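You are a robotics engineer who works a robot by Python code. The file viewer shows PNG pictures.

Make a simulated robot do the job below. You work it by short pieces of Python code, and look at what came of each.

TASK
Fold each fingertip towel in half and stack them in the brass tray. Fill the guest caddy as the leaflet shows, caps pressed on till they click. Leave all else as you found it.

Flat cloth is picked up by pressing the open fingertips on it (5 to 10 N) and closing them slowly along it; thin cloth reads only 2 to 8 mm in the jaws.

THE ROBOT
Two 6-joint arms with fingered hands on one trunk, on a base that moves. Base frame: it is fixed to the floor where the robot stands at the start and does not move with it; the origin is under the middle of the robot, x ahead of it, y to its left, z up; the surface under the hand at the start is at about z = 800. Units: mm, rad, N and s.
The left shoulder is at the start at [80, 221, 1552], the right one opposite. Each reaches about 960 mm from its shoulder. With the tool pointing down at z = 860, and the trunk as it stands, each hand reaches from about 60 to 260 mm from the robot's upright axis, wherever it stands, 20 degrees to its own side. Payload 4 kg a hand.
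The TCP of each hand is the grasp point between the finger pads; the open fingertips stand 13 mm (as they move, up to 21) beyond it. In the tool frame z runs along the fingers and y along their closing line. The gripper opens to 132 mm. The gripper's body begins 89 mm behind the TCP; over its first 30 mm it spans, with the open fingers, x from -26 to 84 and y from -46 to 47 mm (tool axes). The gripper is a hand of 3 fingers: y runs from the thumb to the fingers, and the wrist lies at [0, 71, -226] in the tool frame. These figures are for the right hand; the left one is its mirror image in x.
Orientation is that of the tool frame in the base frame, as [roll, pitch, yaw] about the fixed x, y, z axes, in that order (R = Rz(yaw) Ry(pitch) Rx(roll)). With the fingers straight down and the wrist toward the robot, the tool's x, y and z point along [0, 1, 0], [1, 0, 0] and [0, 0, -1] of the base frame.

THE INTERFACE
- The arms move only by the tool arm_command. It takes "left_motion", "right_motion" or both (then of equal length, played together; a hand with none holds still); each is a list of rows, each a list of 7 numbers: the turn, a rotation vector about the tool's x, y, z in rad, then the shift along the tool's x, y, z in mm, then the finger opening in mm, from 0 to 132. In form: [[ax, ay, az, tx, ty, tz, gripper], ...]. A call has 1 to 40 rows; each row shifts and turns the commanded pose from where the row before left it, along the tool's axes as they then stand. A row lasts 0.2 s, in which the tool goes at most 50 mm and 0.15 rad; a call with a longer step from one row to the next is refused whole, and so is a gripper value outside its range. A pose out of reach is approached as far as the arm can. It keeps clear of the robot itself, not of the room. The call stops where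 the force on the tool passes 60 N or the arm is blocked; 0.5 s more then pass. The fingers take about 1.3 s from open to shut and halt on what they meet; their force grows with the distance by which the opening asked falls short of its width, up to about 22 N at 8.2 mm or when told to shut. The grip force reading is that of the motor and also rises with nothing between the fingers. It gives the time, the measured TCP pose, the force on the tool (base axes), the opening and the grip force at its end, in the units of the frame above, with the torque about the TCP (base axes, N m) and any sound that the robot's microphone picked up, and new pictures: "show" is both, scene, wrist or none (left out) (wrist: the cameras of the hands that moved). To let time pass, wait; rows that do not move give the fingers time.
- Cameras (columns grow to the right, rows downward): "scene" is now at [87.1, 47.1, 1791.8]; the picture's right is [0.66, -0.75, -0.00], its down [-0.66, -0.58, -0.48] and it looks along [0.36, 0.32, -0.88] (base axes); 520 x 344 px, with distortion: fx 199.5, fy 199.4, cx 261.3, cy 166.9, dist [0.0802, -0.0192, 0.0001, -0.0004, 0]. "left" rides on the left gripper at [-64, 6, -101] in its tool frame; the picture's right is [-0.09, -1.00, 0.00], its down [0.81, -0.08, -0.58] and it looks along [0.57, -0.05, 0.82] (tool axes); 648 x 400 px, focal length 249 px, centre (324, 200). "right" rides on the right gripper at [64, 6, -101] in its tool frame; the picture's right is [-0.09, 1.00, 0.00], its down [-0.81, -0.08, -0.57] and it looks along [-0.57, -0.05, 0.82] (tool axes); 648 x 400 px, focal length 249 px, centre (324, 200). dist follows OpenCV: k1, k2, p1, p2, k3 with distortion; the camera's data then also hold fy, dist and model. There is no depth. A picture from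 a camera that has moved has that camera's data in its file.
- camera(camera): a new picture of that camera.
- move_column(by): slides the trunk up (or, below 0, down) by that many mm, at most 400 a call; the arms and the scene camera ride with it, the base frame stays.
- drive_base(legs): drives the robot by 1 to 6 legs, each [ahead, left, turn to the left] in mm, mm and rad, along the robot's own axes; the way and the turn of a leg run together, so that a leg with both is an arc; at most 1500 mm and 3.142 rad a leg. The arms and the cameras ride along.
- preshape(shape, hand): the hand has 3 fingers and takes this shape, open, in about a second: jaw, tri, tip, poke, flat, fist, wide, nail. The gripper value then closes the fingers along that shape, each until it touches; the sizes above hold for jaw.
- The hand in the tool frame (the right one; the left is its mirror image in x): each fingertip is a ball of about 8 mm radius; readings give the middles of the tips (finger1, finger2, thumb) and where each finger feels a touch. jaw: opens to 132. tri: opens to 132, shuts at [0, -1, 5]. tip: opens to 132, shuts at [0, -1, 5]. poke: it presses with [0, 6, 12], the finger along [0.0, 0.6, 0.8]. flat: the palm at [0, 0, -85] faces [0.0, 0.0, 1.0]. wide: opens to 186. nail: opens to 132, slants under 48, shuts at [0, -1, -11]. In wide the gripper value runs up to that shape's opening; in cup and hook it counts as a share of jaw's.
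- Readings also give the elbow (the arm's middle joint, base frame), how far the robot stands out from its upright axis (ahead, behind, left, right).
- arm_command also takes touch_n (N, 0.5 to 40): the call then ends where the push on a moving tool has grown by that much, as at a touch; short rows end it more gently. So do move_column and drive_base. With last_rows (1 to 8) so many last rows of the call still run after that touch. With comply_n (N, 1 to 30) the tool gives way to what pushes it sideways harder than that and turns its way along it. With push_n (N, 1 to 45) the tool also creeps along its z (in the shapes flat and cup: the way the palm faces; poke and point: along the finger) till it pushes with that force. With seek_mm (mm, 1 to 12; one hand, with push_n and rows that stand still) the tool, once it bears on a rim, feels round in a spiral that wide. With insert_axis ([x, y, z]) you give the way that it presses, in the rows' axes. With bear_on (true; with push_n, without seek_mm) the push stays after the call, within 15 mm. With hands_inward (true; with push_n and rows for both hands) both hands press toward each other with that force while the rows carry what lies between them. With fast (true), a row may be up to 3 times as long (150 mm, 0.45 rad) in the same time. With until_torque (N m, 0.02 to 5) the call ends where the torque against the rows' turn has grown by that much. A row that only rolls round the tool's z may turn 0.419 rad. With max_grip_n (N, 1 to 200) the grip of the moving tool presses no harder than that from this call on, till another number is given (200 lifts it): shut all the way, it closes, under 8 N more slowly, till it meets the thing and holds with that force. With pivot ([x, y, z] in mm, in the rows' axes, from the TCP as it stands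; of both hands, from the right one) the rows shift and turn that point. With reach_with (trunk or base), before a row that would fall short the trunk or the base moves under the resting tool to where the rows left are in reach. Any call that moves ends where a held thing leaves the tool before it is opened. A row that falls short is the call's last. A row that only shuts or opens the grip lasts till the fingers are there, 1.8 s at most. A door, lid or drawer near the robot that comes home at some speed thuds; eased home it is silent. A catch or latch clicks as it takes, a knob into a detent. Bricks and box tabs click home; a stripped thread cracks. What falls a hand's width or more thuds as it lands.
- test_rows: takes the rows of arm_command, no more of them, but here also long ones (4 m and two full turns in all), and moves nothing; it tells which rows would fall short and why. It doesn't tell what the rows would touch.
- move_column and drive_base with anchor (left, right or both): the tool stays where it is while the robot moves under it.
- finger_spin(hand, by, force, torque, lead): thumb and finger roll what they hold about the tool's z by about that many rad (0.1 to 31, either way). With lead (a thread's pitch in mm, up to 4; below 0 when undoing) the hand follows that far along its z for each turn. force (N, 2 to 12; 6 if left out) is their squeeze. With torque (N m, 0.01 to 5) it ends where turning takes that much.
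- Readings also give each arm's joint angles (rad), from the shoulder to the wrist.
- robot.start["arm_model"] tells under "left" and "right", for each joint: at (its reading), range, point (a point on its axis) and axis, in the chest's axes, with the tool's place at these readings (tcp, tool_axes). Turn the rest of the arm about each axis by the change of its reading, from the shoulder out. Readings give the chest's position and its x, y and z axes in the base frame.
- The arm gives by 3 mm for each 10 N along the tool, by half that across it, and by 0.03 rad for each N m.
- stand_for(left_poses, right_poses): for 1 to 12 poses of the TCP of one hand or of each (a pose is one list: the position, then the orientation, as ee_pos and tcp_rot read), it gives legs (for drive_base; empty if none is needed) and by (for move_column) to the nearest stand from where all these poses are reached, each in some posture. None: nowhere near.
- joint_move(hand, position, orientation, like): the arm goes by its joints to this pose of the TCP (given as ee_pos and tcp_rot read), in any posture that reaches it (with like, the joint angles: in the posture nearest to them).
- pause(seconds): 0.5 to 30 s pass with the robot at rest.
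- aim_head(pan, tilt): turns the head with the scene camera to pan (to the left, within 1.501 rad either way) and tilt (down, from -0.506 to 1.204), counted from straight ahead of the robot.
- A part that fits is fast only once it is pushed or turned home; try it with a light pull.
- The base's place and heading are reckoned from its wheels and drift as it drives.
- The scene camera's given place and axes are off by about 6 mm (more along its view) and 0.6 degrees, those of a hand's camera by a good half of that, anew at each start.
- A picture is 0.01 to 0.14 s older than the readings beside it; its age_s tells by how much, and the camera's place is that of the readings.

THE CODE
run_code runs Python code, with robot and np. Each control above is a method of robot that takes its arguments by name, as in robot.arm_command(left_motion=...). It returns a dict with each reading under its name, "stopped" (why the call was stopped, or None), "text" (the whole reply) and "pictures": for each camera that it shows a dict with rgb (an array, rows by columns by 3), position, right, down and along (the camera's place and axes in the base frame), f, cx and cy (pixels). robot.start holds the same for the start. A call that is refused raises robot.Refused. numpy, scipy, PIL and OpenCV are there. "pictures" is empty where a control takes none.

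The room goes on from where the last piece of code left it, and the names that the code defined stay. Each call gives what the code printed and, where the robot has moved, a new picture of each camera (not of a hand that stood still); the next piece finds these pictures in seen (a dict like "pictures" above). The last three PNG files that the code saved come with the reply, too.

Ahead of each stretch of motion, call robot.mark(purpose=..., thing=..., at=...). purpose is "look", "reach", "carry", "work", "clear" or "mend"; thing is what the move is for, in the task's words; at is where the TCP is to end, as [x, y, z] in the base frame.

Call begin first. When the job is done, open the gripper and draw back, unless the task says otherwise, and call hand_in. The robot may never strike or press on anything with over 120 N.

Request:
begin()

```text
The code runs in /workdir/runs/start0.
t: 0.0
left_ee_pos: [509.6, 462.3, 908.3]
left_tcp_rot: [-3.14, 0.003, 1.57]
left_wrist_force: [0.3, 0.4, 0.0]
left_ft_torque: [0.01, 0.01, -0.01]
left_width: 131.8
left_grip_force: 0.1
left_shape: jaw
left_fingertips: [[-11.9, 73.8, 5.3], [12.4, 74.0, 5.2], [1.0, -74.7, 4.9]]
left_joint angles: [0.452, 0.55, 0.0, 0.791, -0.309, -1.967, -0.478]
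left_elbow: [285.2, 320.3, 1252.6]
right_ee_pos: [565.8, -34.7, 938.6]
right_tcp_rot: [-3.14, 0.001, 1.57]
right_wrist_force: [0.9, 0.7, 0.4]
right_ft_torque: [0.03, 0.02, -0.02]
right_width: 132.1
right_grip_force: 0.0
right_shape: jaw
right_fingertips: [[12.4, 73.9, 5.1], [-12.7, 74.0, 5.2], [-0.5, -74.9, 4.3]]
right_joint angles: [-0.323, 0.649, 0.0, 0.71, 0.227, -2.019, 0.351]
right_elbow: [325.8, -138.2, 1274.5]
trunk travel left (down, up): [-804.0, 36.0]
robot x, y, heading: [-0.1, -0.6, 0.0]
stands out: [700.0, 290.0, 516.0, 310.0]
chest position: [5.4, 1.5, 1552.1]
chest axes: [[1.0, 0.0, -0.0032], [0.0, 1.0, -0.0012], [0.0032, 0.0012, 1.0]]
head pan, tilt: [0.719, 1.065]
at 0 s; pictures: scene, right, left
```

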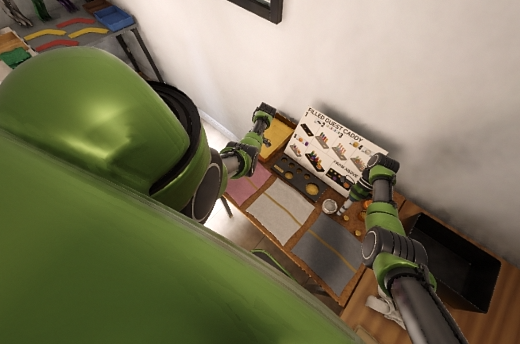

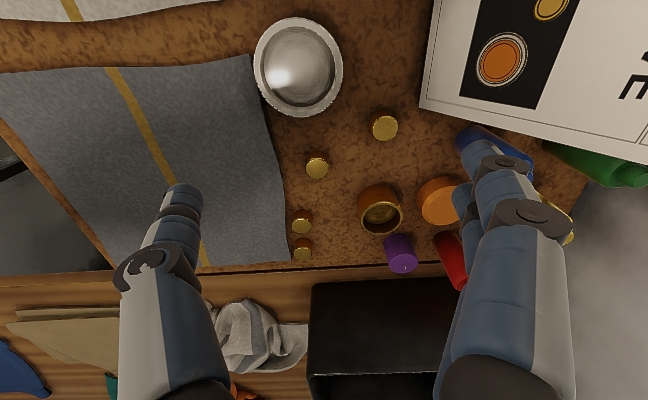

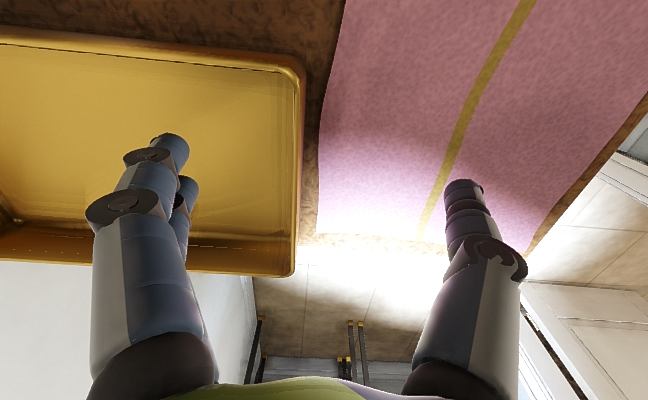

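```python
import numpy as np, cv2
from PIL import Image
s=robot.start
print(s.keys())
for k,p in s['pictures'].items():
    print(k,{a:(b if a!='rgb' else b.shape) for a,b in p.items()})
print(s['arm_model'])
def big(rgb,name,box=None,k=3):
    im=Image.fromarray(rgb)
    if box: im=im.crop(box)
    im=im.resize((int(im.width*k),int(im.height*k)),Image.LANCZOS); im.save(name)
big(s['pictures']['scene']['rgb'],'a.png',(200,80,420,320),5)
```

```text
dict_keys(['stopped', 'text', 't', 'left_ee_pos', 'left_tcp_rot', 'left_wrist_force', 'left_ft_torque', 'left_width', 'left_grip_force', 'left_shape', 'left_fingertips', 'left_joint angles', 'left_elbow', 'right_ee_pos', 'right_tcp_rot', 'right_wrist_force', 'right_ft_torque', 'right_width', 'right_grip_force', 'right_shape', 'right_fingertips', 'right_joint angles', 'right_elbow', 'trunk travel left (down, up)', 'robot x, y, heading', 'stands out', 'chest position', 'chest axes', 'head pan, tilt', 'pictures', 'arm_model'])
scene {'position': array([  87.1,   47.1, 1791.8]), 'right': array([ 0.6584, -0.7527, -0.0012]), 'down': array([-0.6597, -0.5763, -0.4824]), 'along': array([ 0.3624,  0.3184, -0.876 ]), 'f': 199.5, 'cx': 261.3, 'cy': 166.9, 'fy': 199.4, 'dist': array([ 0.0802, -0.0192,  0.0001, -0.0004,  0.    ]), 'model': 'radial', 'age_s': 0.042, 'rgb': (344, 520, 3)}
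right {'position': array([ 573.1,   30.2, 1040.8]), 'right': array([ 9.957e-01, -9.220e-02, -9.000e-04]), 'down': array([-0.0749, -0.8149,  0.5747]), 'along': array([-0.0537, -0.5722, -0.8184]), 'f': 248.8, 'cx': 324.0, 'cy': 200.0, 'age_s': 0.035, 'rgb': (400, 648, 3)}
left {'position': array([ 515.3,  399.5, 1011.1]), 'right': array([-0.9956, -0.0938,  0.0012]), 'down': array([-0.0761,  0.8146,  0.5751]), 'along': array([-0.0549,  0.5724, -0.8181]), 'f': 248.8, 'cx': 324.0, 'cy': 200.0, 'age_s': 0.025, 'rgb': (400, 648, 3)}
{'left': {'at': [0.45204, 0.5496, 0.0, 0.79063, -0.30805, -1.96734, -0.47857], 'range': [[-1.8675, 1.8675], [-1.15192, 2.16421], [0.0, 0.0], [0.03491, 2.56563], [-2.86234, 2.86234], [-2.00713, 2.00713], [-3.00197, 3.00197]], 'point': [[74.7, 218.9, 104.2], [75.1, 219.0, 0.6], [128.2, 244.8, -95.1], [281.3, 319.0, -298.5], [369.6, 361.9, -360.2], [573.4, 460.8, -412.5], [528.7, 460.9, -466.4]], 'axis': [[-0.0032, -0.0012, 1.0], [0.4368, -0.8996, 0.0003], [0.0, 0.0, 0.0], [0.4368, -0.8996, 0.0003], [-0.8765, -0.4255, 0.2252], [0.3548, -0.8871, -0.2952], [0.6387, -0.0006, 0.7695]], 'slides': [False, False, False, False, False, False, False], 'tcp': [503.9, 461.1, -638.5], 'tool_axes': [[-0.0005, 1.0, 0.0012], [1.0, 0.0005, 0.0054], [0.0054, 0.0012, -1.0]]}, 'right': {'at': [-0.32236, 0.64961, 0.0, 0.70983, 0.22742, -2.01935, 0.35099], 'range': [[-1.8675, 1.8675], [-1.15192, 2.16421], [0.0, 0.0], [0.03491, 2.56563], [-2.86234, 2.86234], [-2.00713, 2.00713], [-3.00197, 3.00197]], 'point': [[74.7, -222.8, 103.7], [75.1, -222.7, 0.1], [139.9, -201.0, -89.2], [319.8, -140.9, -274.7], [413.9, -109.4, -334.4], [629.7, -37.3, -382.4], [585.0, -37.3, -436.3]], 'axis': [[0.0032, 0.0012, -1.0], [0.3169, -0.9485, -0.0001], [0.0, 0.0, 0.0], [0.3169, -0.9485, -0.0001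], [0.928, 0.3101, -0.2064], [0.2645, -0.9388, -0.2208], [-0.6388, 0.0009, -0.7694]], 'slides': [False, False, False, False, False, False, False], 'tcp': [560.2, -37.1, -608.4], 'tool_axes': [[0.0, 1.0, 0.0012], [1.0, 0.0, 0.0052], [0.0052, 0.0012, -1.0]]}}
at 0 s; pictures: a.png
```

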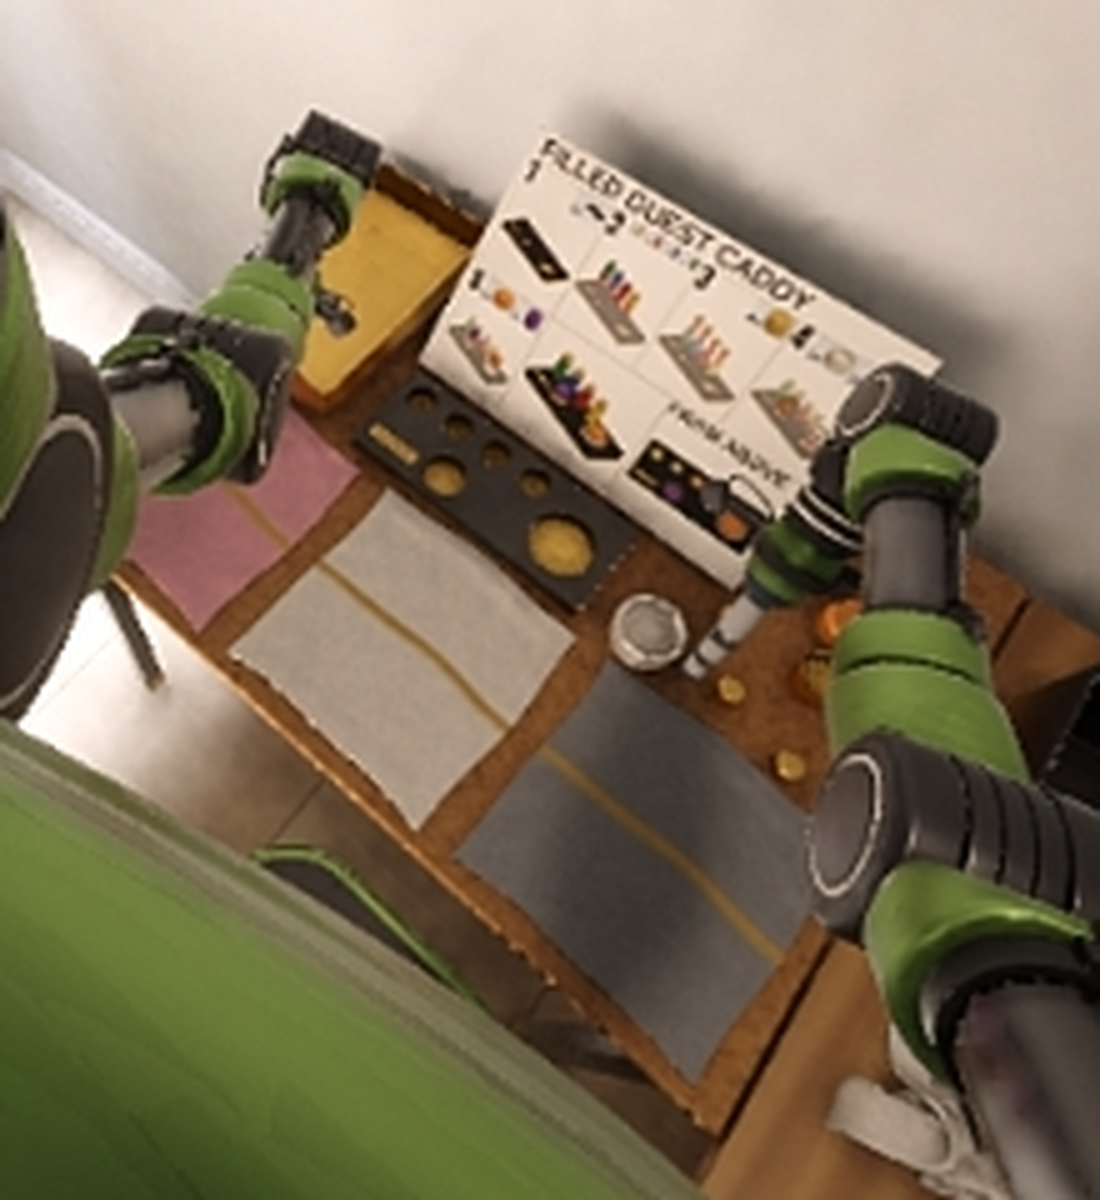

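```python
big(s['pictures']['right']['rgb'],'a.png',(230,0,648,320),3.5)
big(s['pictures']['scene']['rgb'],'b.png',(275,100,395,205),10)
```

```text
at 0 s; pictures: a.png, b.png
```

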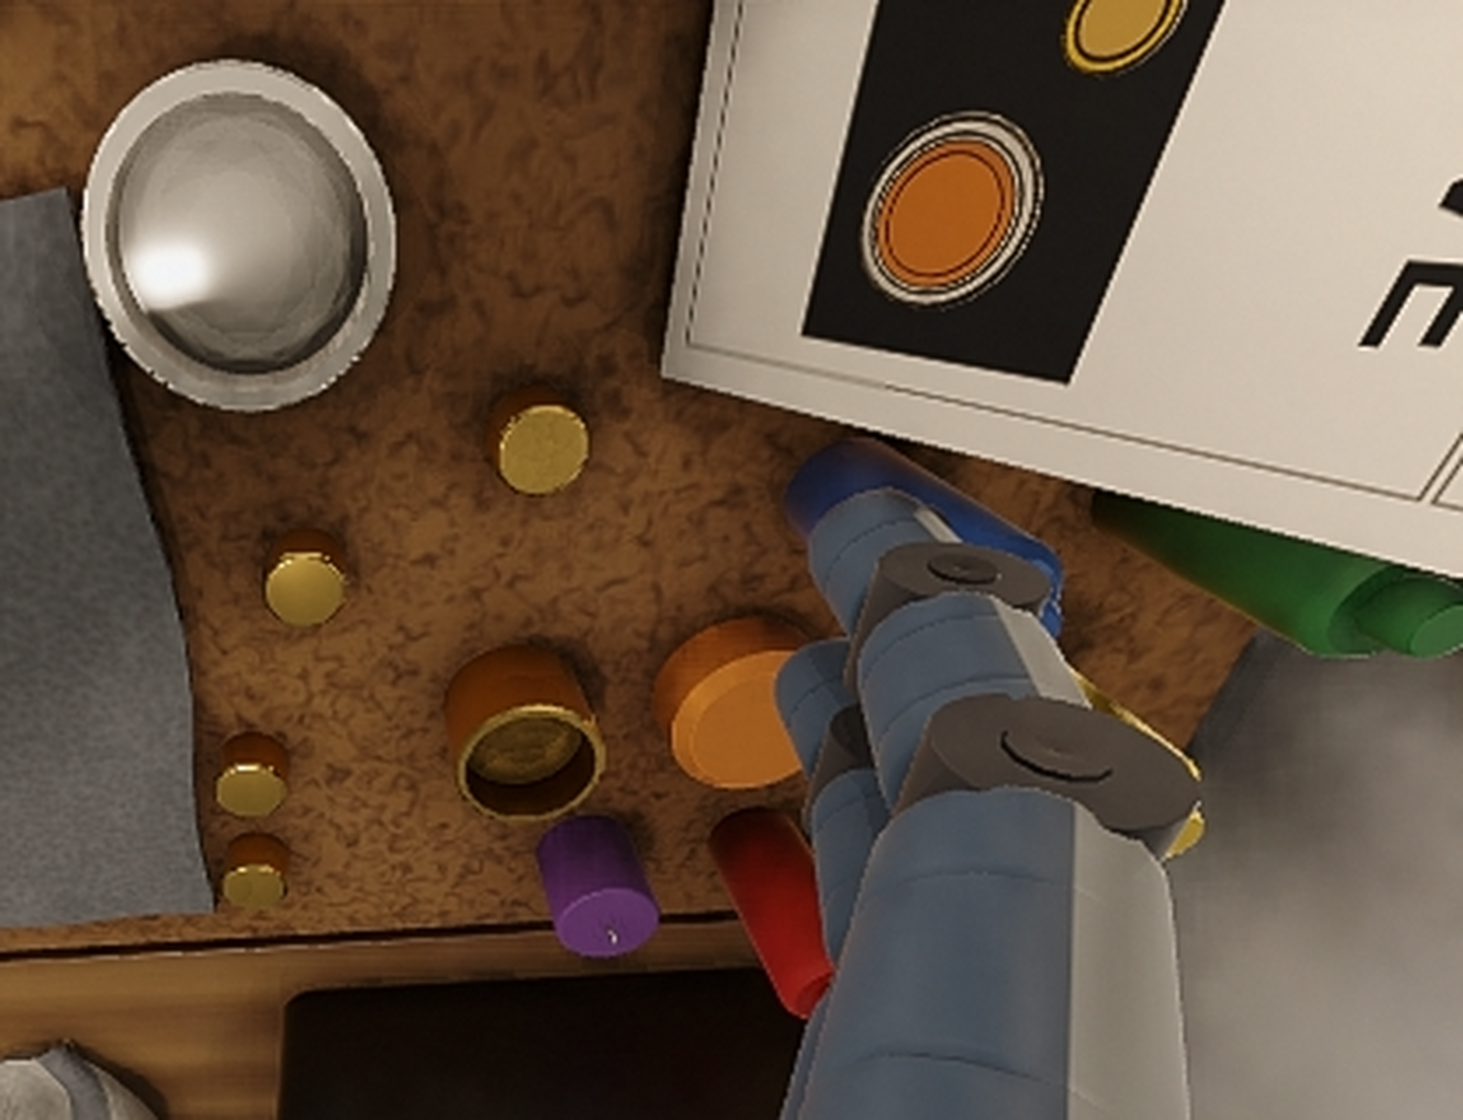

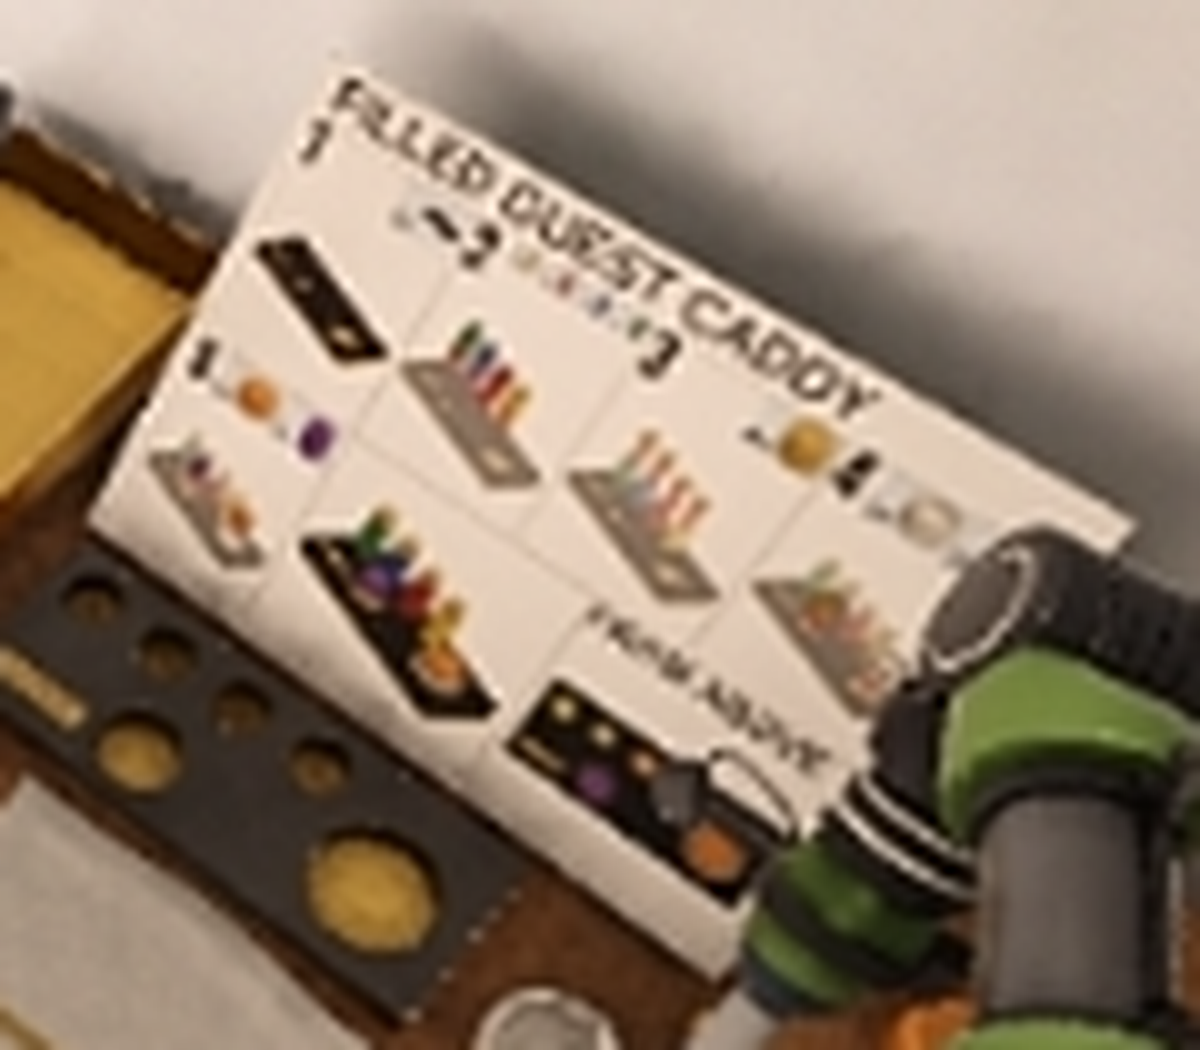

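```python
from scipy.spatial.transform import Rotation as Rot
np.set_printoptions(precision=1,suppress=True,linewidth=160)
def ray(p,u,v):
    if 'dist' in p:
        K=np.array([[p['f'],0,p['cx']],[0,p.get('fy',p['f']),p['cy']],[0,0,1]])
        x,y=cv2.undistortPoints(np.array([[[u,v]]],float),K,np.array(p['dist']))[0,0]
    else:
        x=(u-p['cx'])/p['f']; y=(v-p['cy'])/p['f']
    d=np.array(p['along'])+x*np.array(p['right'])+y*np.array(p['down'])
    return np.array(p['position'],float),d/np.linalg.norm(d)
def hit(p,u,v,z=800):
    o,d=ray(p,u,v); return o+d*(z-o[2])/d[2]
def proj(p,X):
    X=np.atleast_2d(np.array(X,float))-np.array(p['position'])
    c=np.stack([X@np.array(p['right']),X@np.array(p['down']),X@np.array(p['along'])],1)
    x=c[:,0]/c[:,2]; y=c[:,1]/c[:,2]
    if 'dist' in p:
        k1,k2,p1,p2,k3=p['dist']; r2=x*x+y*y; g=1+k1*r2+k2*r2*r2+k3*r2**3
        x,y=x*g+2*p1*x*y+p2*(r2+2*x*x), y*g+p1*(r2+2*y*y)+2*p2*x*y
    return np.stack([p['cx']+p['f']*x,p['cy']+p.get('fy',p['f'])*y],1)
def tri(obs):
    A=np.zeros((3,3));b=np.zeros(3);R=[]
    for p,u,v in obs:
        o,d=ray(p,u,v);M=np.eye(3)-np.outer(d,d);A+=M;b+=M@o;R.append((o,M))
    X=np.linalg.solve(A,b)
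    return X,[round(float(np.linalg.norm(M@(X-o))),1) for o,M in R]
def ortho(p,x0,x1,y0,y1,z=800,k=2,name=None,grid=50):
    # top view: up = +x, left = +y
    xs=np.arange(x1,x0,-1/k); ys=np.arange(y1,y0,-1/k)
    Y,X=np.meshgrid(ys,xs)
    P=np.stack([X.ravel(),Y.ravel(),np.full(X.size,z)],1)
    uv=proj(p,P).astype(np.float32)
    front=((P-np.array(p['position']))@np.array(p['along']))>0
    uv[~front]=-100
    im=cv2.remap(p['rgb'],uv[:,0].reshape(X.shape),uv[:,1].reshape(X.shape),cv2.INTER_CUBIC).copy()
    if grid:
        ov=im.copy()
        for gx in range(int(np.ceil(x0/grid))*grid,int(x1)+1,grid):
            r=int(round((x1-gx)*k)); cv2.line(ov,(0,r),(im.shape[1],r),(0,255,255),1); cv2.putText(im,str(gx),(2,r-2),0,0.45,(0,255,255),1);cv2.putText(ov,str(gx),(2,r-2),0,0.45,(0,255,255),1)
        for gy in range(int(np.ceil(y0/grid))*grid,int(y1)+1,grid):
            c=int(round((y1-gy)*k)); cv2.line(ov,(c,0),(c,im.shape[0]),(0,255,255),1); cv2.putText(im,str(gy),(c+2,12),0,0.45,(0,255,255),1);cv2.putText(ov,str(gy),(c+2,12),0,0.45,(0,255,255),1)
        im=cv2.addWeighted(im,0.7,ov,0.3,0)
    if name: Image.fromarray(im).save(name)
    return im
P0=s['pictures']
ortho(P0['scene'],200,850,-350,700,name='a.png',k=1.4)
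ortho(P0['right'],200,850,-350,150,name='b.png',k=1.6)
ortho(P0['left'],200,850,300,750,name='c.png',k=1.6);
```

```text
at 0 s; pictures: a.png, b.png, c.png
```

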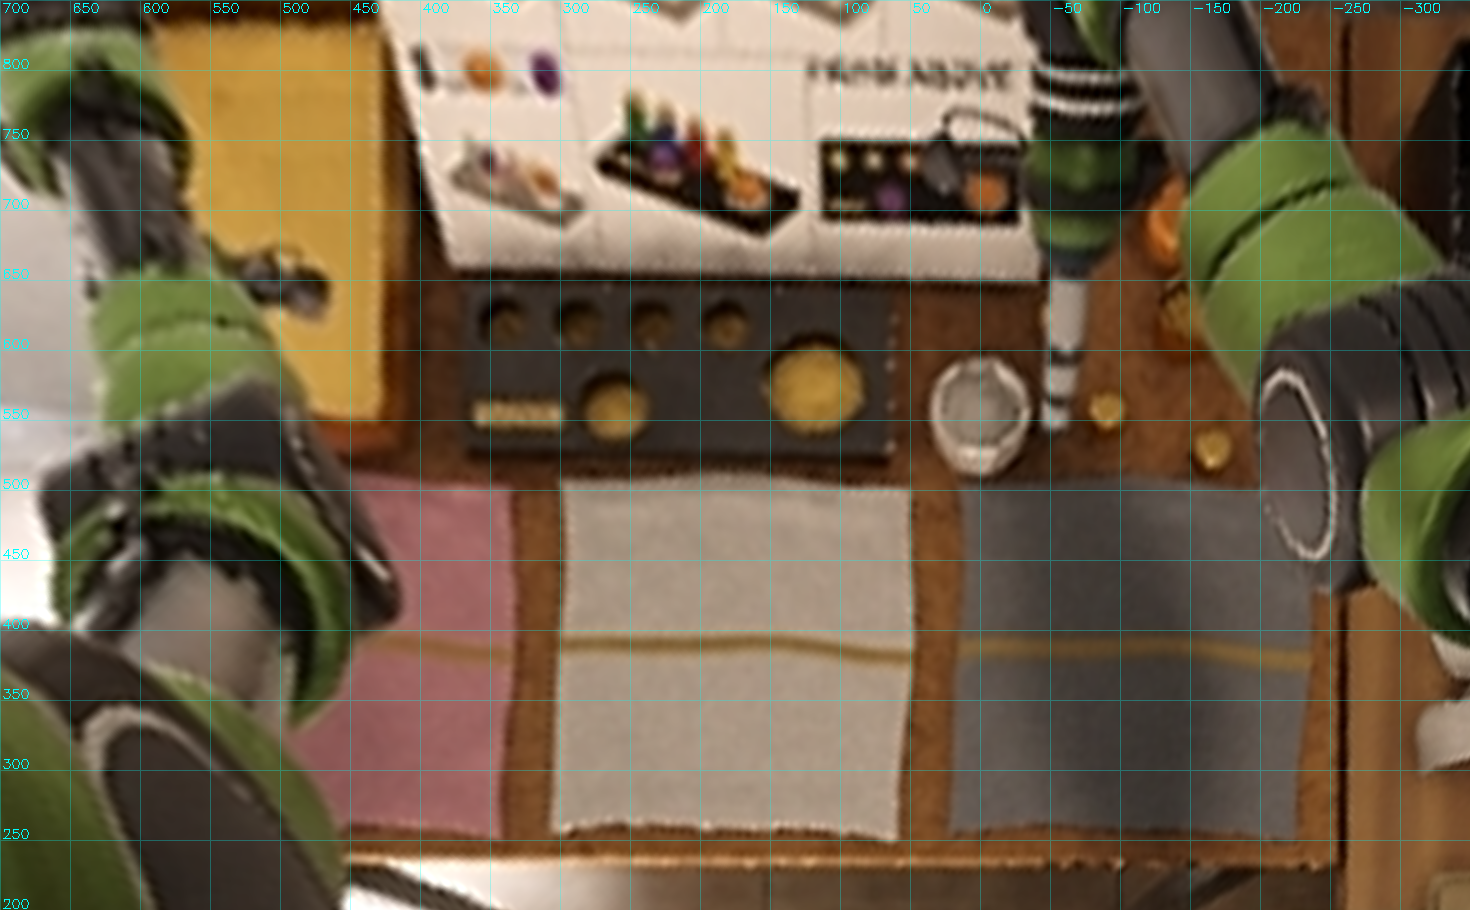

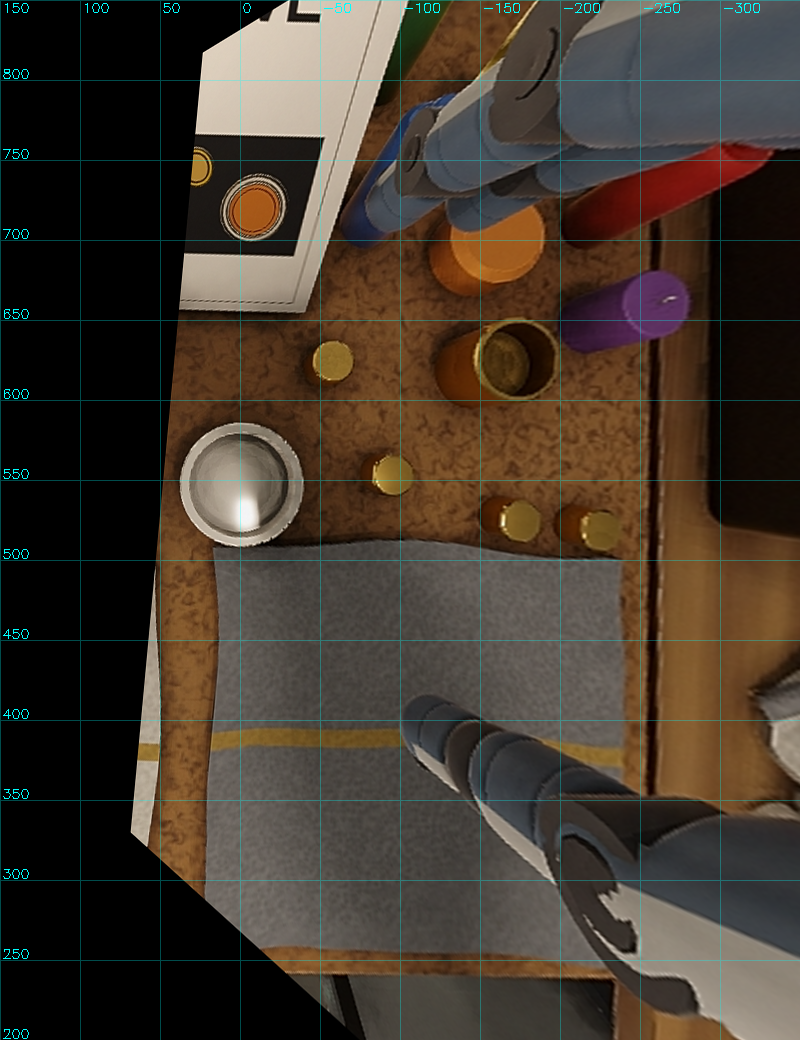

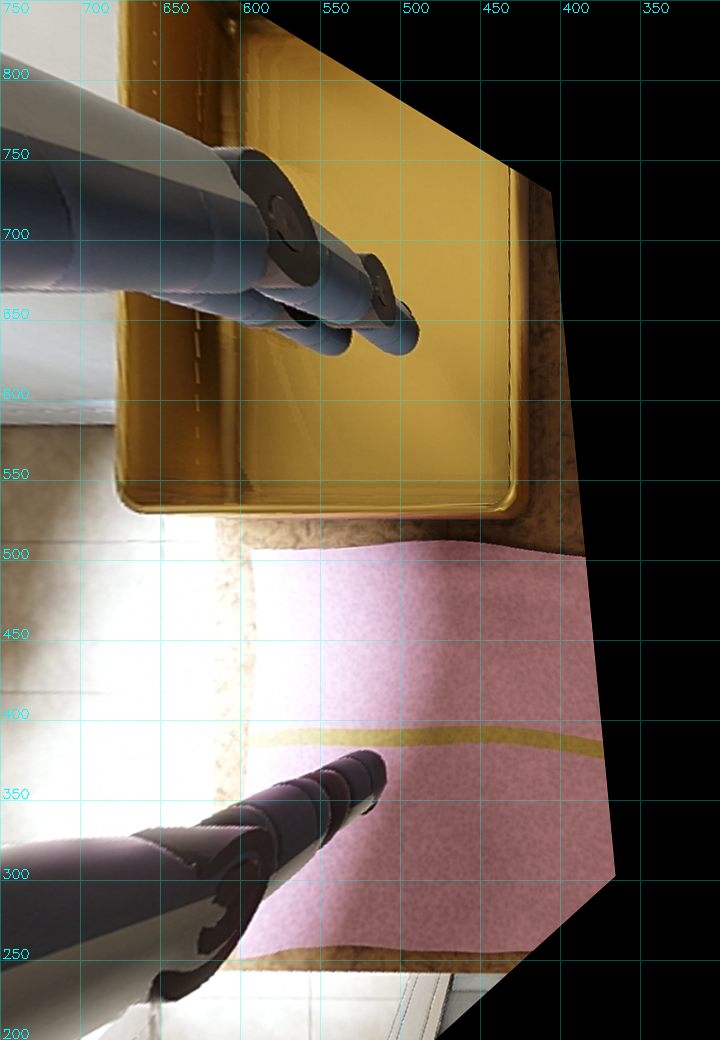

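```python
from scipy.optimize import least_squares
AM=s['arm_model']
def Rv(v): return Rot.from_rotvec(v).as_matrix()
def rod(a,t):
    K=np.array([[0,-a[2],a[1]],[a[2],0,-a[0]],[-a[1],a[0],0]]); return np.eye(3)+np.sin(t)*K+(1-np.cos(t))*K@K
def fk(hand,q,links=False):
    m=AM[hand]; R=np.eye(3); t=np.zeros(3); pts=[]
    for i in range(7):
        a=np.array(m['axis'][i]); p=np.array(m['point'][i]); pts.append(R@p+t)
        if np.linalg.norm(a)<0.5: continue
        Ri=rod(a/np.linalg.norm(a),q[i]-m['at'][i]); ti=p-Ri@p
        t=R@ti+t; R=R@Ri
    P=R@np.array(m['tcp'])+t; Rt=R@np.array(m['tool_axes']).T
    return (P,Rt,np.array(pts)) if links else (P,Rt)
IDX=[0,1,3,4,5,6]
def ik(hand,P,R,chest,q0=None):
    m=AM[hand]; q0=np.array(m['at'] if q0 is None else q0,float)
    lo=np.array([m['range'][i][0] for i in IDX]);hi=np.array([m['range'][i][1] for i in IDX])
    Pc=np.array(P)-np.array(chest)
    def f(x):
        q=np.zeros(7);q[IDX]=x; p,r=fk(hand,q)
        return np.r_[p-Pc,200*Rot.from_matrix(R.T@r).as_rotvec()]
    r=least_squares(f,np.clip(q0[IDX],lo+1e-3,hi-1e-3),bounds=(lo,hi),max_nfev=60)
    q=np.zeros(7);q[IDX]=r.x
    return q,np.linalg.norm(r.fun)
def Rdown(yaw_deg=0,tilt=(0,0,0)):
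    R0=np.array([[0,1,0],[1,0,0],[0,0,-1.]]).T
    return Rv(np.radians(tilt))@Rv([0,0,np.radians(yaw_deg)])@R0
np.set_printoptions(precision=2)
for ch in [1552,1450,1350,1250]:
  print('chest',ch)
  for P in [(280,-200,805),(490,-200,805),(490,30,805),(620,200,900),(700,-100,900)]:
    out=[]
    for yaw in range(-180,180,45):
        best=None
        for q0 in [None,[-0.3,0.6,0,0.9,0,-0.6,2.9],[-0.3,0.6,0,0.9,0,-0.6,-2.9],[-0.3,0.6,0,0.9,1,-1.3,1.5],[-0.3,0.6,0,0.9,-1,-1.3,-1.5]]:
            q,e=ik('right',P,Rdown(yaw),[5,1.5,ch],q0)
            if best is None or e<best[1]-0.5: best=(q,e)
            if e<1: break
        out.append('%d:%s'%(yaw,'ok(%.1f,%.1f,%.1f)'%tuple(best[0][4:]) if best[1]<1 else '--'))
    print(P,' '.join(out))
```

```text
chest 1552
(280, -200, 805) -180:ok(-0.2,-0.4,-2.8) -135:ok(0.8,-0.9,1.7) -90:ok(0.7,-1.4,1.2) -45:ok(0.4,-1.8,0.6) 0:ok(0.1,-1.9,0.1) 45:ok(-0.3,-1.9,-0.5) 90:ok(-0.6,-1.6,-1.0) 135:ok(-0.8,-1.0,-1.6)
(490, -200, 805) -180:-- -135:ok(0.7,-0.9,1.9) -90:ok(0.7,-1.4,1.2) -45:ok(0.4,-1.7,0.6) 0:ok(0.0,-1.7,0.0) 45:ok(-0.4,-1.7,-0.6) 90:ok(-0.7,-1.4,-1.2) 135:ok(-0.7,-0.9,-1.8)
(490, 30, 805) -180:ok(-0.6,-0.7,-2.1) -135:ok(0.3,-0.5,2.6) -90:ok(0.8,-1.0,1.6) -45:-- 0:-- 45:-- 90:-- 135:ok(-0.8,-1.2,-1.3)
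(620, 200, 900) -180:-- -135:-- -90:-- -45:-- 0:-- 45:-- 90:-- 135:--
(700, -100, 900) -180:ok(-0.3,-0.6,-2.8) -135:ok(0.7,-0.7,2.1) -90:-- -45:-- 0:-- 45:-- 90:-- 135:--
chest 1450
(280, -200, 805) -180:ok(-0.2,-0.7,-2.9) -135:ok(0.6,-1.1,1.9) -90:ok(0.7,-1.7,1.3) -45:-- 0:-- 45:-- 90:ok(-0.6,-1.8,-1.2) 135:ok(-0.7,-1.3,-1.8)
(490, -200, 805) -180:-- -135:ok(0.6,-1.1,2.1) -90:ok(0.7,-1.6,1.5) -45:ok(0.5,-2.0,0.8) 0:-- 45:-- 90:ok(-0.7,-1.7,-1.4) 135:ok(-0.6,-1.2,-2.0)
(490, 30, 805) -180:ok(-0.5,-1.0,-2.4) -135:ok(0.2,-0.9,2.8) -90:ok(0.7,-1.3,1.9) -45:ok(0.6,-1.7,1.2) 0:ok(0.3,-2.0,0.5) 45:-- 90:ok(-0.6,-1.8,-0.9) 135:ok(-0.7,-1.5,-1.6)
(620, 200, 900) -180:ok(-0.6,-0.9,-2.2) -135:ok(0.1,-0.8,2.9) -90:ok(0.7,-0.9,1.8) -45:-- 0:-- 45:-- 90:-- 135:--
(700, -100, 900) -180:ok(-0.2,-1.0,-2.9) -135:ok(0.5,-1.1,2.4) -90:ok(0.7,-1.4,1.6) -45:-- 0:-- 45:-- 90:-- 135:ok(-0.6,-1.2,-1.9)
chest 1350
(280, -200, 805) -180:ok(-0.1,-1.0,-2.9) -135:ok(0.6,-1.3,2.1) -90:ok(0.7,-1.9,1.5) -45:-- 0:-- 45:-- 90:ok(-0.7,-2.0,-1.4) 135:ok(-0.7,-1.5,-1.9)
(490, -200, 805) -180:-- -135:ok(0.5,-1.4,2.3) -90:ok(0.7,-1.8,1.6) -45:-- 0:-- 45:-- 90:ok(-0.7,-1.9,-1.6) 135:ok(-0.6,-1.4,-2.2)
(490, 30, 805) -180:ok(-0.4,-1.3,-2.5) -135:ok(0.2,-1.2,2.9) -90:ok(0.6,-1.5,2.0) -45:ok(0.7,-1.9,1.4) 0:-- 45:-- 90:-- 135:ok(-0.7,-1.7,-1.8)
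(620, 200, 900) -180:ok(-0.5,-1.2,-2.4) -135:ok(0.1,-1.1,3.0) -90:ok(0.6,-1.3,2.1) -45:-- 0:-- 45:-- 90:-- 135:ok(-0.7,-1.5,-1.5)
(700, -100, 900) -180:ok(-0.1,-1.2,-2.9) -135:ok(0.4,-1.3,2.5) -90:ok(0.7,-1.7,1.8) -45:ok(0.6,-2.0,1.0) 0:-- 45:-- 90:ok(-0.7,-1.8,-1.4) 135:ok(-0.6,-1.5,-2.1)
chest 1250
(280, -200, 805) -180:-- -135:-- -90:-- -45:-- 0:-- 45:-- 90:-- 135:--
(490, -200, 805) -180:-- -135:ok(0.5,-1.6,2.4) -90:-- -45:-- 0:-- 45:-- 90:-- 135:ok(-0.6,-1.7,-2.4)
(490, 30, 805) -180:ok(-0.4,-1.5,-2.6) -135:ok(0.2,-1.4,2.9) -90:ok(0.6,-1.7,2.2) -45:-- 0:-- 45:-- 90:-- 135:ok(-0.7,-1.9,-2.0)
(620, 200, 900) -180:ok(-0.4,-1.4,-2.5) -135:-- -90:ok(0.6,-1.5,2.2) -45:ok(0.7,-1.8,1.5) 0:-- 45:-- 90:-- 135:ok(-0.7,-1.7,-1.7)
(700, -100, 900) -180:ok(-0.1,-1.5,-3.0) -135:ok(0.4,-1.5,2.6) -90:ok(0.7,-1.8,1.9) -45:-- 0:-- 45:-- 90:-- 135:ok(-0.6,-1.7,-2.3)
at 0 s; pictures: none, as the robot has not moved
```

```python
big(P0['left']['rgb'],'a.png',None,2.2)
big(P0['scene']['rgb'],'b.png',None,2.8)
np.set_printoptions(precision=1)
L=P0['left'];S=P0['scene'];Rr=P0['right']
for uv in [(250,280),(254,320),(256,360)]: print('floor/wall L',hit(L,*uv,0))
for uv in [(205,118),(235,140)]: print('floor/wall S',hit(S,*uv,0))
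for uv in [(588,180),(570,215)]: print('table back',hit(Rr,*uv,800))
# leaflet corners in scene
for n,uv in dict(tl=(275+33.5,100+6),tr=(275+113.5,100+52),bl=(275+9,100+52),br=(275+72,100+98)).items():
    print(n,[hit(S,uv[0]-.5,uv[1]-.5,z) for z in (800,950,1000,1050)])
```

```text
floor/wall L [ 861.2 1775.6   -0. ]
floor/wall L [ 867.6 2252.7    0. ]
floor/wall L [ 894.6 2928.2    0. ]
floor/wall S [ 887.  1625.7    0. ]
floor/wall S [ 892.7 1140.5    0. ]
table back [ 853.8 -138.   800. ]
table back [ 857.4 -188.5  800. ]
tl [array([1060.5,  481.7,  800. ]), array([913.2, 416. , 950. ]), array([ 864.2,  394.1, 1000. ]), array([ 815.1,  372.2, 1050. ])]
tr [array([1053.5,  -75.1,  800. ]), array([907.4, -56.6, 950. ]), array([ 858.6,  -50.4, 1000. ]), array([ 809.9,  -44.3, 1050. ])]
bl [array([662.2, 377.2, 800. ]), array([575.2, 327.3, 950. ]), array([ 546.2,  310.6, 1000. ]), array([ 517.2,  294. , 1050. ])]
br [array([650.9, -42.2, 800. ]), array([565.7, -28.7, 950. ]), array([ 537.2,  -24.2, 1000. ]), array([ 508.8,  -19.7, 1050. ])]
at 0 s; pictures: a.png, b.png
```

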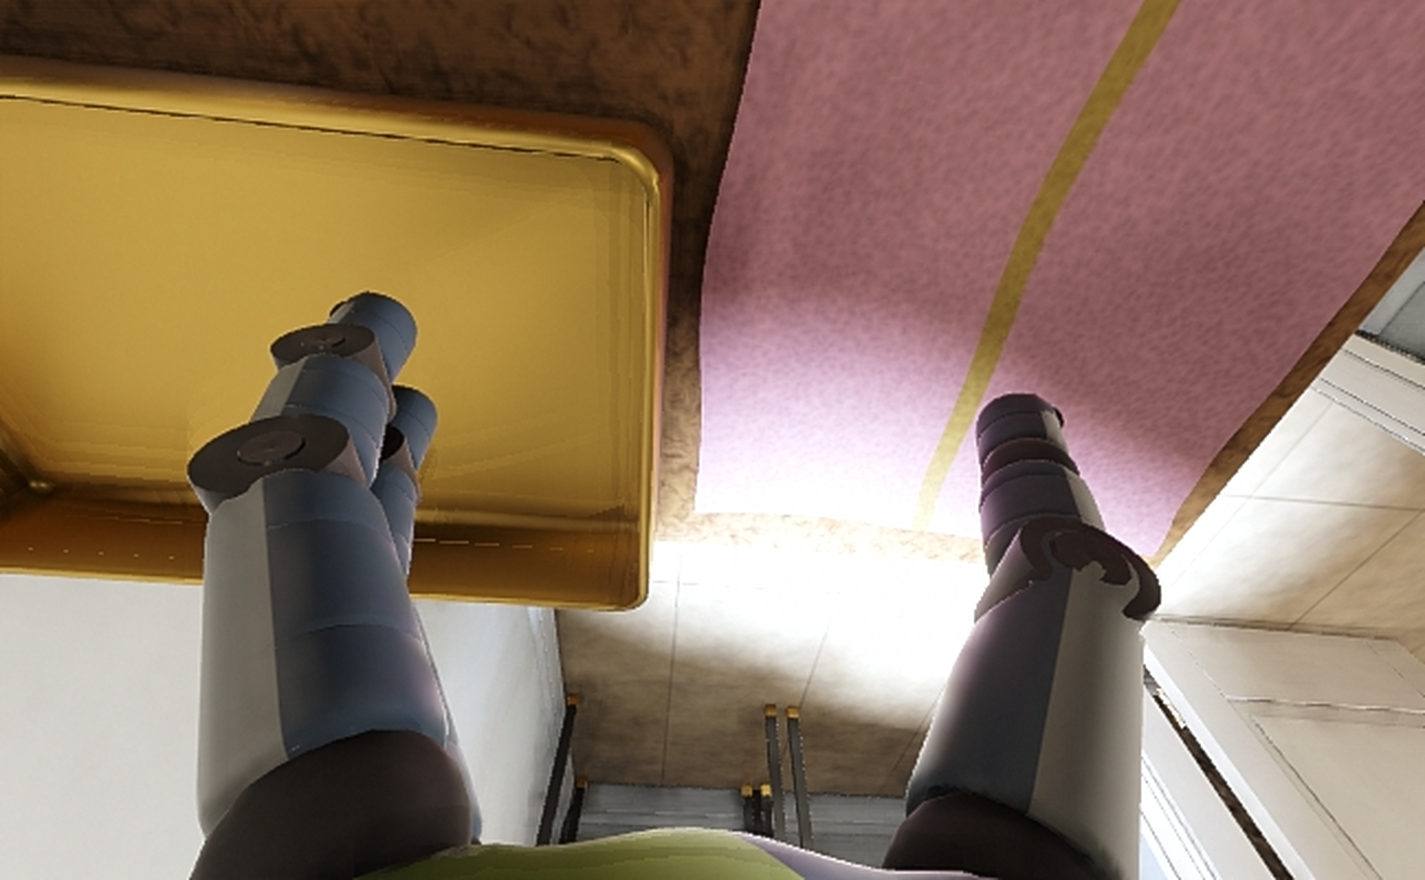

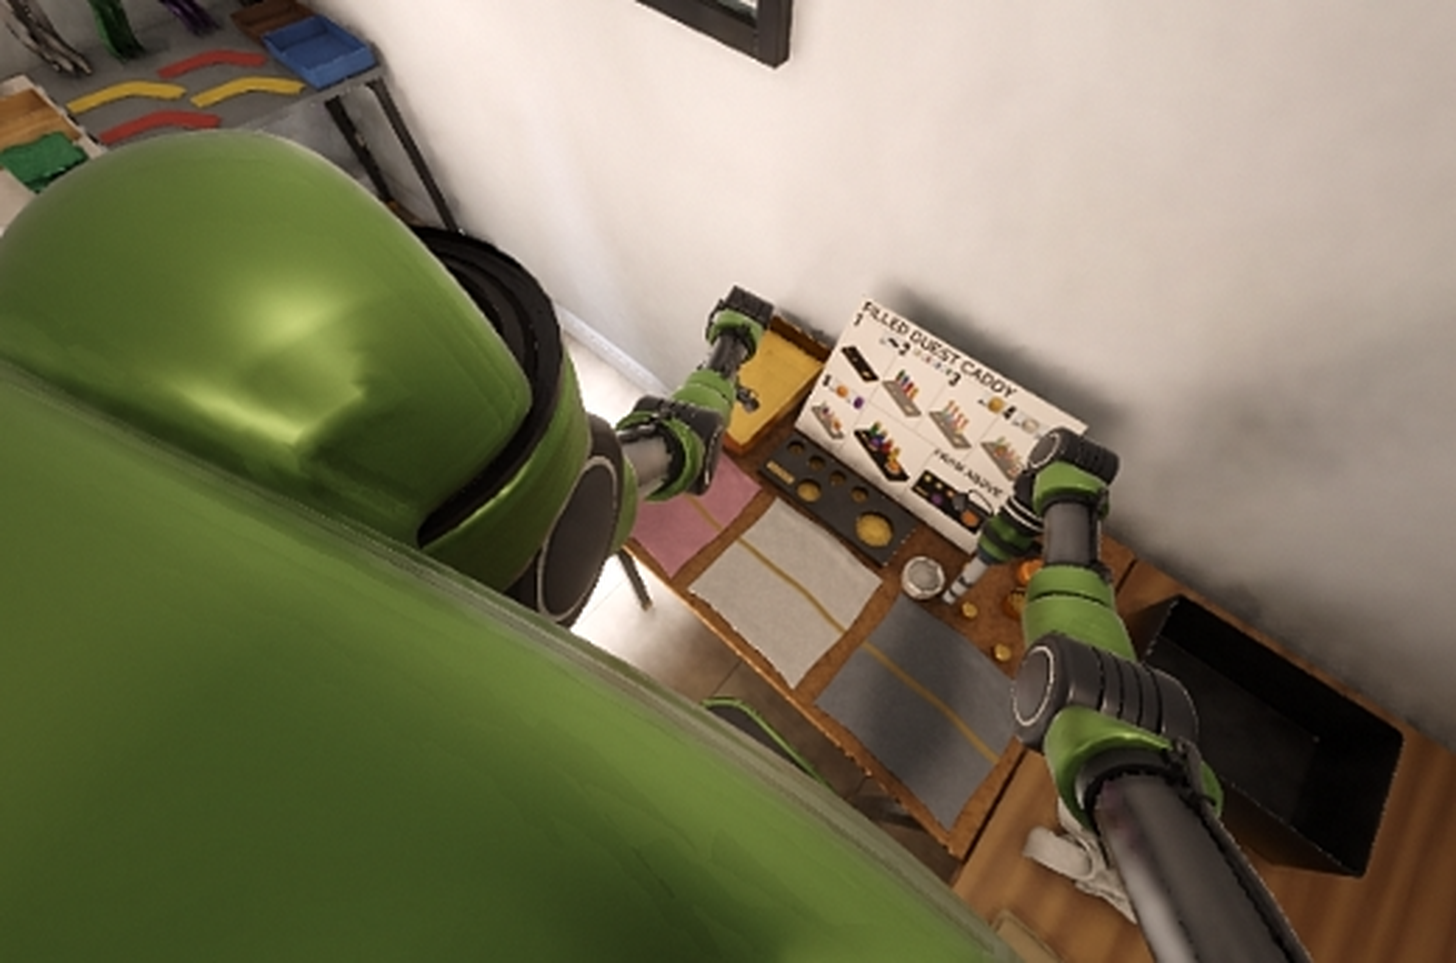

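```python
def crop(p,box,k,name,pts=None,lines=None,grid=10):
    x0,y0,x1,y1=box
    im=cv2.resize(p['rgb'][y0:y1,x0:x1],None,fx=k,fy=k,interpolation=cv2.INTER_CUBIC)
    T=lambda uv:((np.array(uv)-[x0,y0]+0.5)*k-0.5)
    if grid:
        for u in range((x0//grid+1)*grid,x1,grid):
            c=int(T([u,0])[0]); cv2.line(im,(c,0),(c,8),(0,255,255),1); cv2.putText(im,str(u),(c-10,20),0,0.35,(0,255,255),1)
        for v in range((y0//grid+1)*grid,y1,grid):
            r=int(T([0,v])[1]); cv2.line(im,(0,r),(8,r),(0,255,255),1); cv2.putText(im,str(v),(10,r+4),0,0.35,(0,255,255),1)
    for ln in (lines or []):
        uv=T(proj(p,ln)); cv2.polylines(im,[np.round(uv*8).astype(np.int32)],False,(0,255,0),1,cv2.LINE_AA,3)
    for X in (pts or []):
        uv=T(proj(p,X)[0]); cv2.drawMarker(im,tuple(int(round(a)) for a in uv),(255,0,0),cv2.MARKER_CROSS,10,1)
    if name: Image.fromarray(im).save(name)
    return im
def rect(x0,x1,y0,y1,z,n=12):
    c=np.array([[x0,y0,z],[x1,y0,z],[x1,y1,z],[x0,y1,z],[x0,y0,z]],float)
    return np.vstack([np.linspace(c[i],c[i+1],n) for i in range(4)])
def circ(c,r,n=40):
    t=np.linspace(0,2*np.pi,n); return np.array(c,float)+r*np.stack([np.cos(t),np.sin(t),0*t],1)
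for z in (800,830,840,845,850): print(z,hit(L,298,277,z),hit(L,297,75,z),hit(L,150,58,z),hit(L,5,268,z), hit(S,281,114,z), hit(S,261,159,z))
print('leg',hit(S,232,216,0),hit(S,222,198,0),hit(S,222,198,300))
for z in (100,200,300): print('base',z,hit(S,253,251,z),hit(S,264,250,z),hit(S,294,279,z))
print('right leg',hit(S,305,288,0),hit(S,325,295,0))
crop(S,(200,100,360,320),6,'a.png',lines=[rect(527,835,420,615,845)])
```

```text
800 [523.7 674.6 800. ] [532.7 432.5 800. ] [641.3 431.3 800. ] [898.  691.2 800. ] [883.  572.2 800. ] [535.7 443.4 800. ]
830 [522.5 635.5 830. ] [530.2 427.8 830. ] [623.4 426.8 830. ] [843.6 649.7 830. ] [858.9 556.3 830. ] [522.1 431.4 830. ]
840 [522.1 622.5 840. ] [529.4 426.3 840. ] [617.4 425.3 840. ] [825.4 635.9 840. ] [850.9 551.  840. ] [517.6 427.4 840. ]
845 [521.9 615.9 845. ] [529.  425.5 845. ] [614.5 424.6 845. ] [816.4 629.  845. ] [846.9 548.3 845. ] [515.3 425.4 845. ]
850 [521.7 609.4 850. ] [528.6 424.7 850. ] [611.5 423.8 850. ] [807.3 622.1 850. ] [842.9 545.7 850. ] [513.  423.4 850. ]
leg [276.4 564.9   0. ] [334.  756.7   0. ] [292.7 637.9 300. ]
base 100 [182.8 219.1 100. ] [244.4 159.3 100. ] [ 243.9 -128.6  100. ]
base 200 [177.2 208.9 200. ] [235.1 152.6 200. ] [ 234.6 -118.2  200. ]
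base 300 [171.5 198.7 300. ] [225.8 146.  300. ] [ 225.4 -107.8  300. ]
right leg [ 261.8 -234.2    0. ] [ 324.8 -367.6    0. ]
at 0 s; pictures: a.png
```

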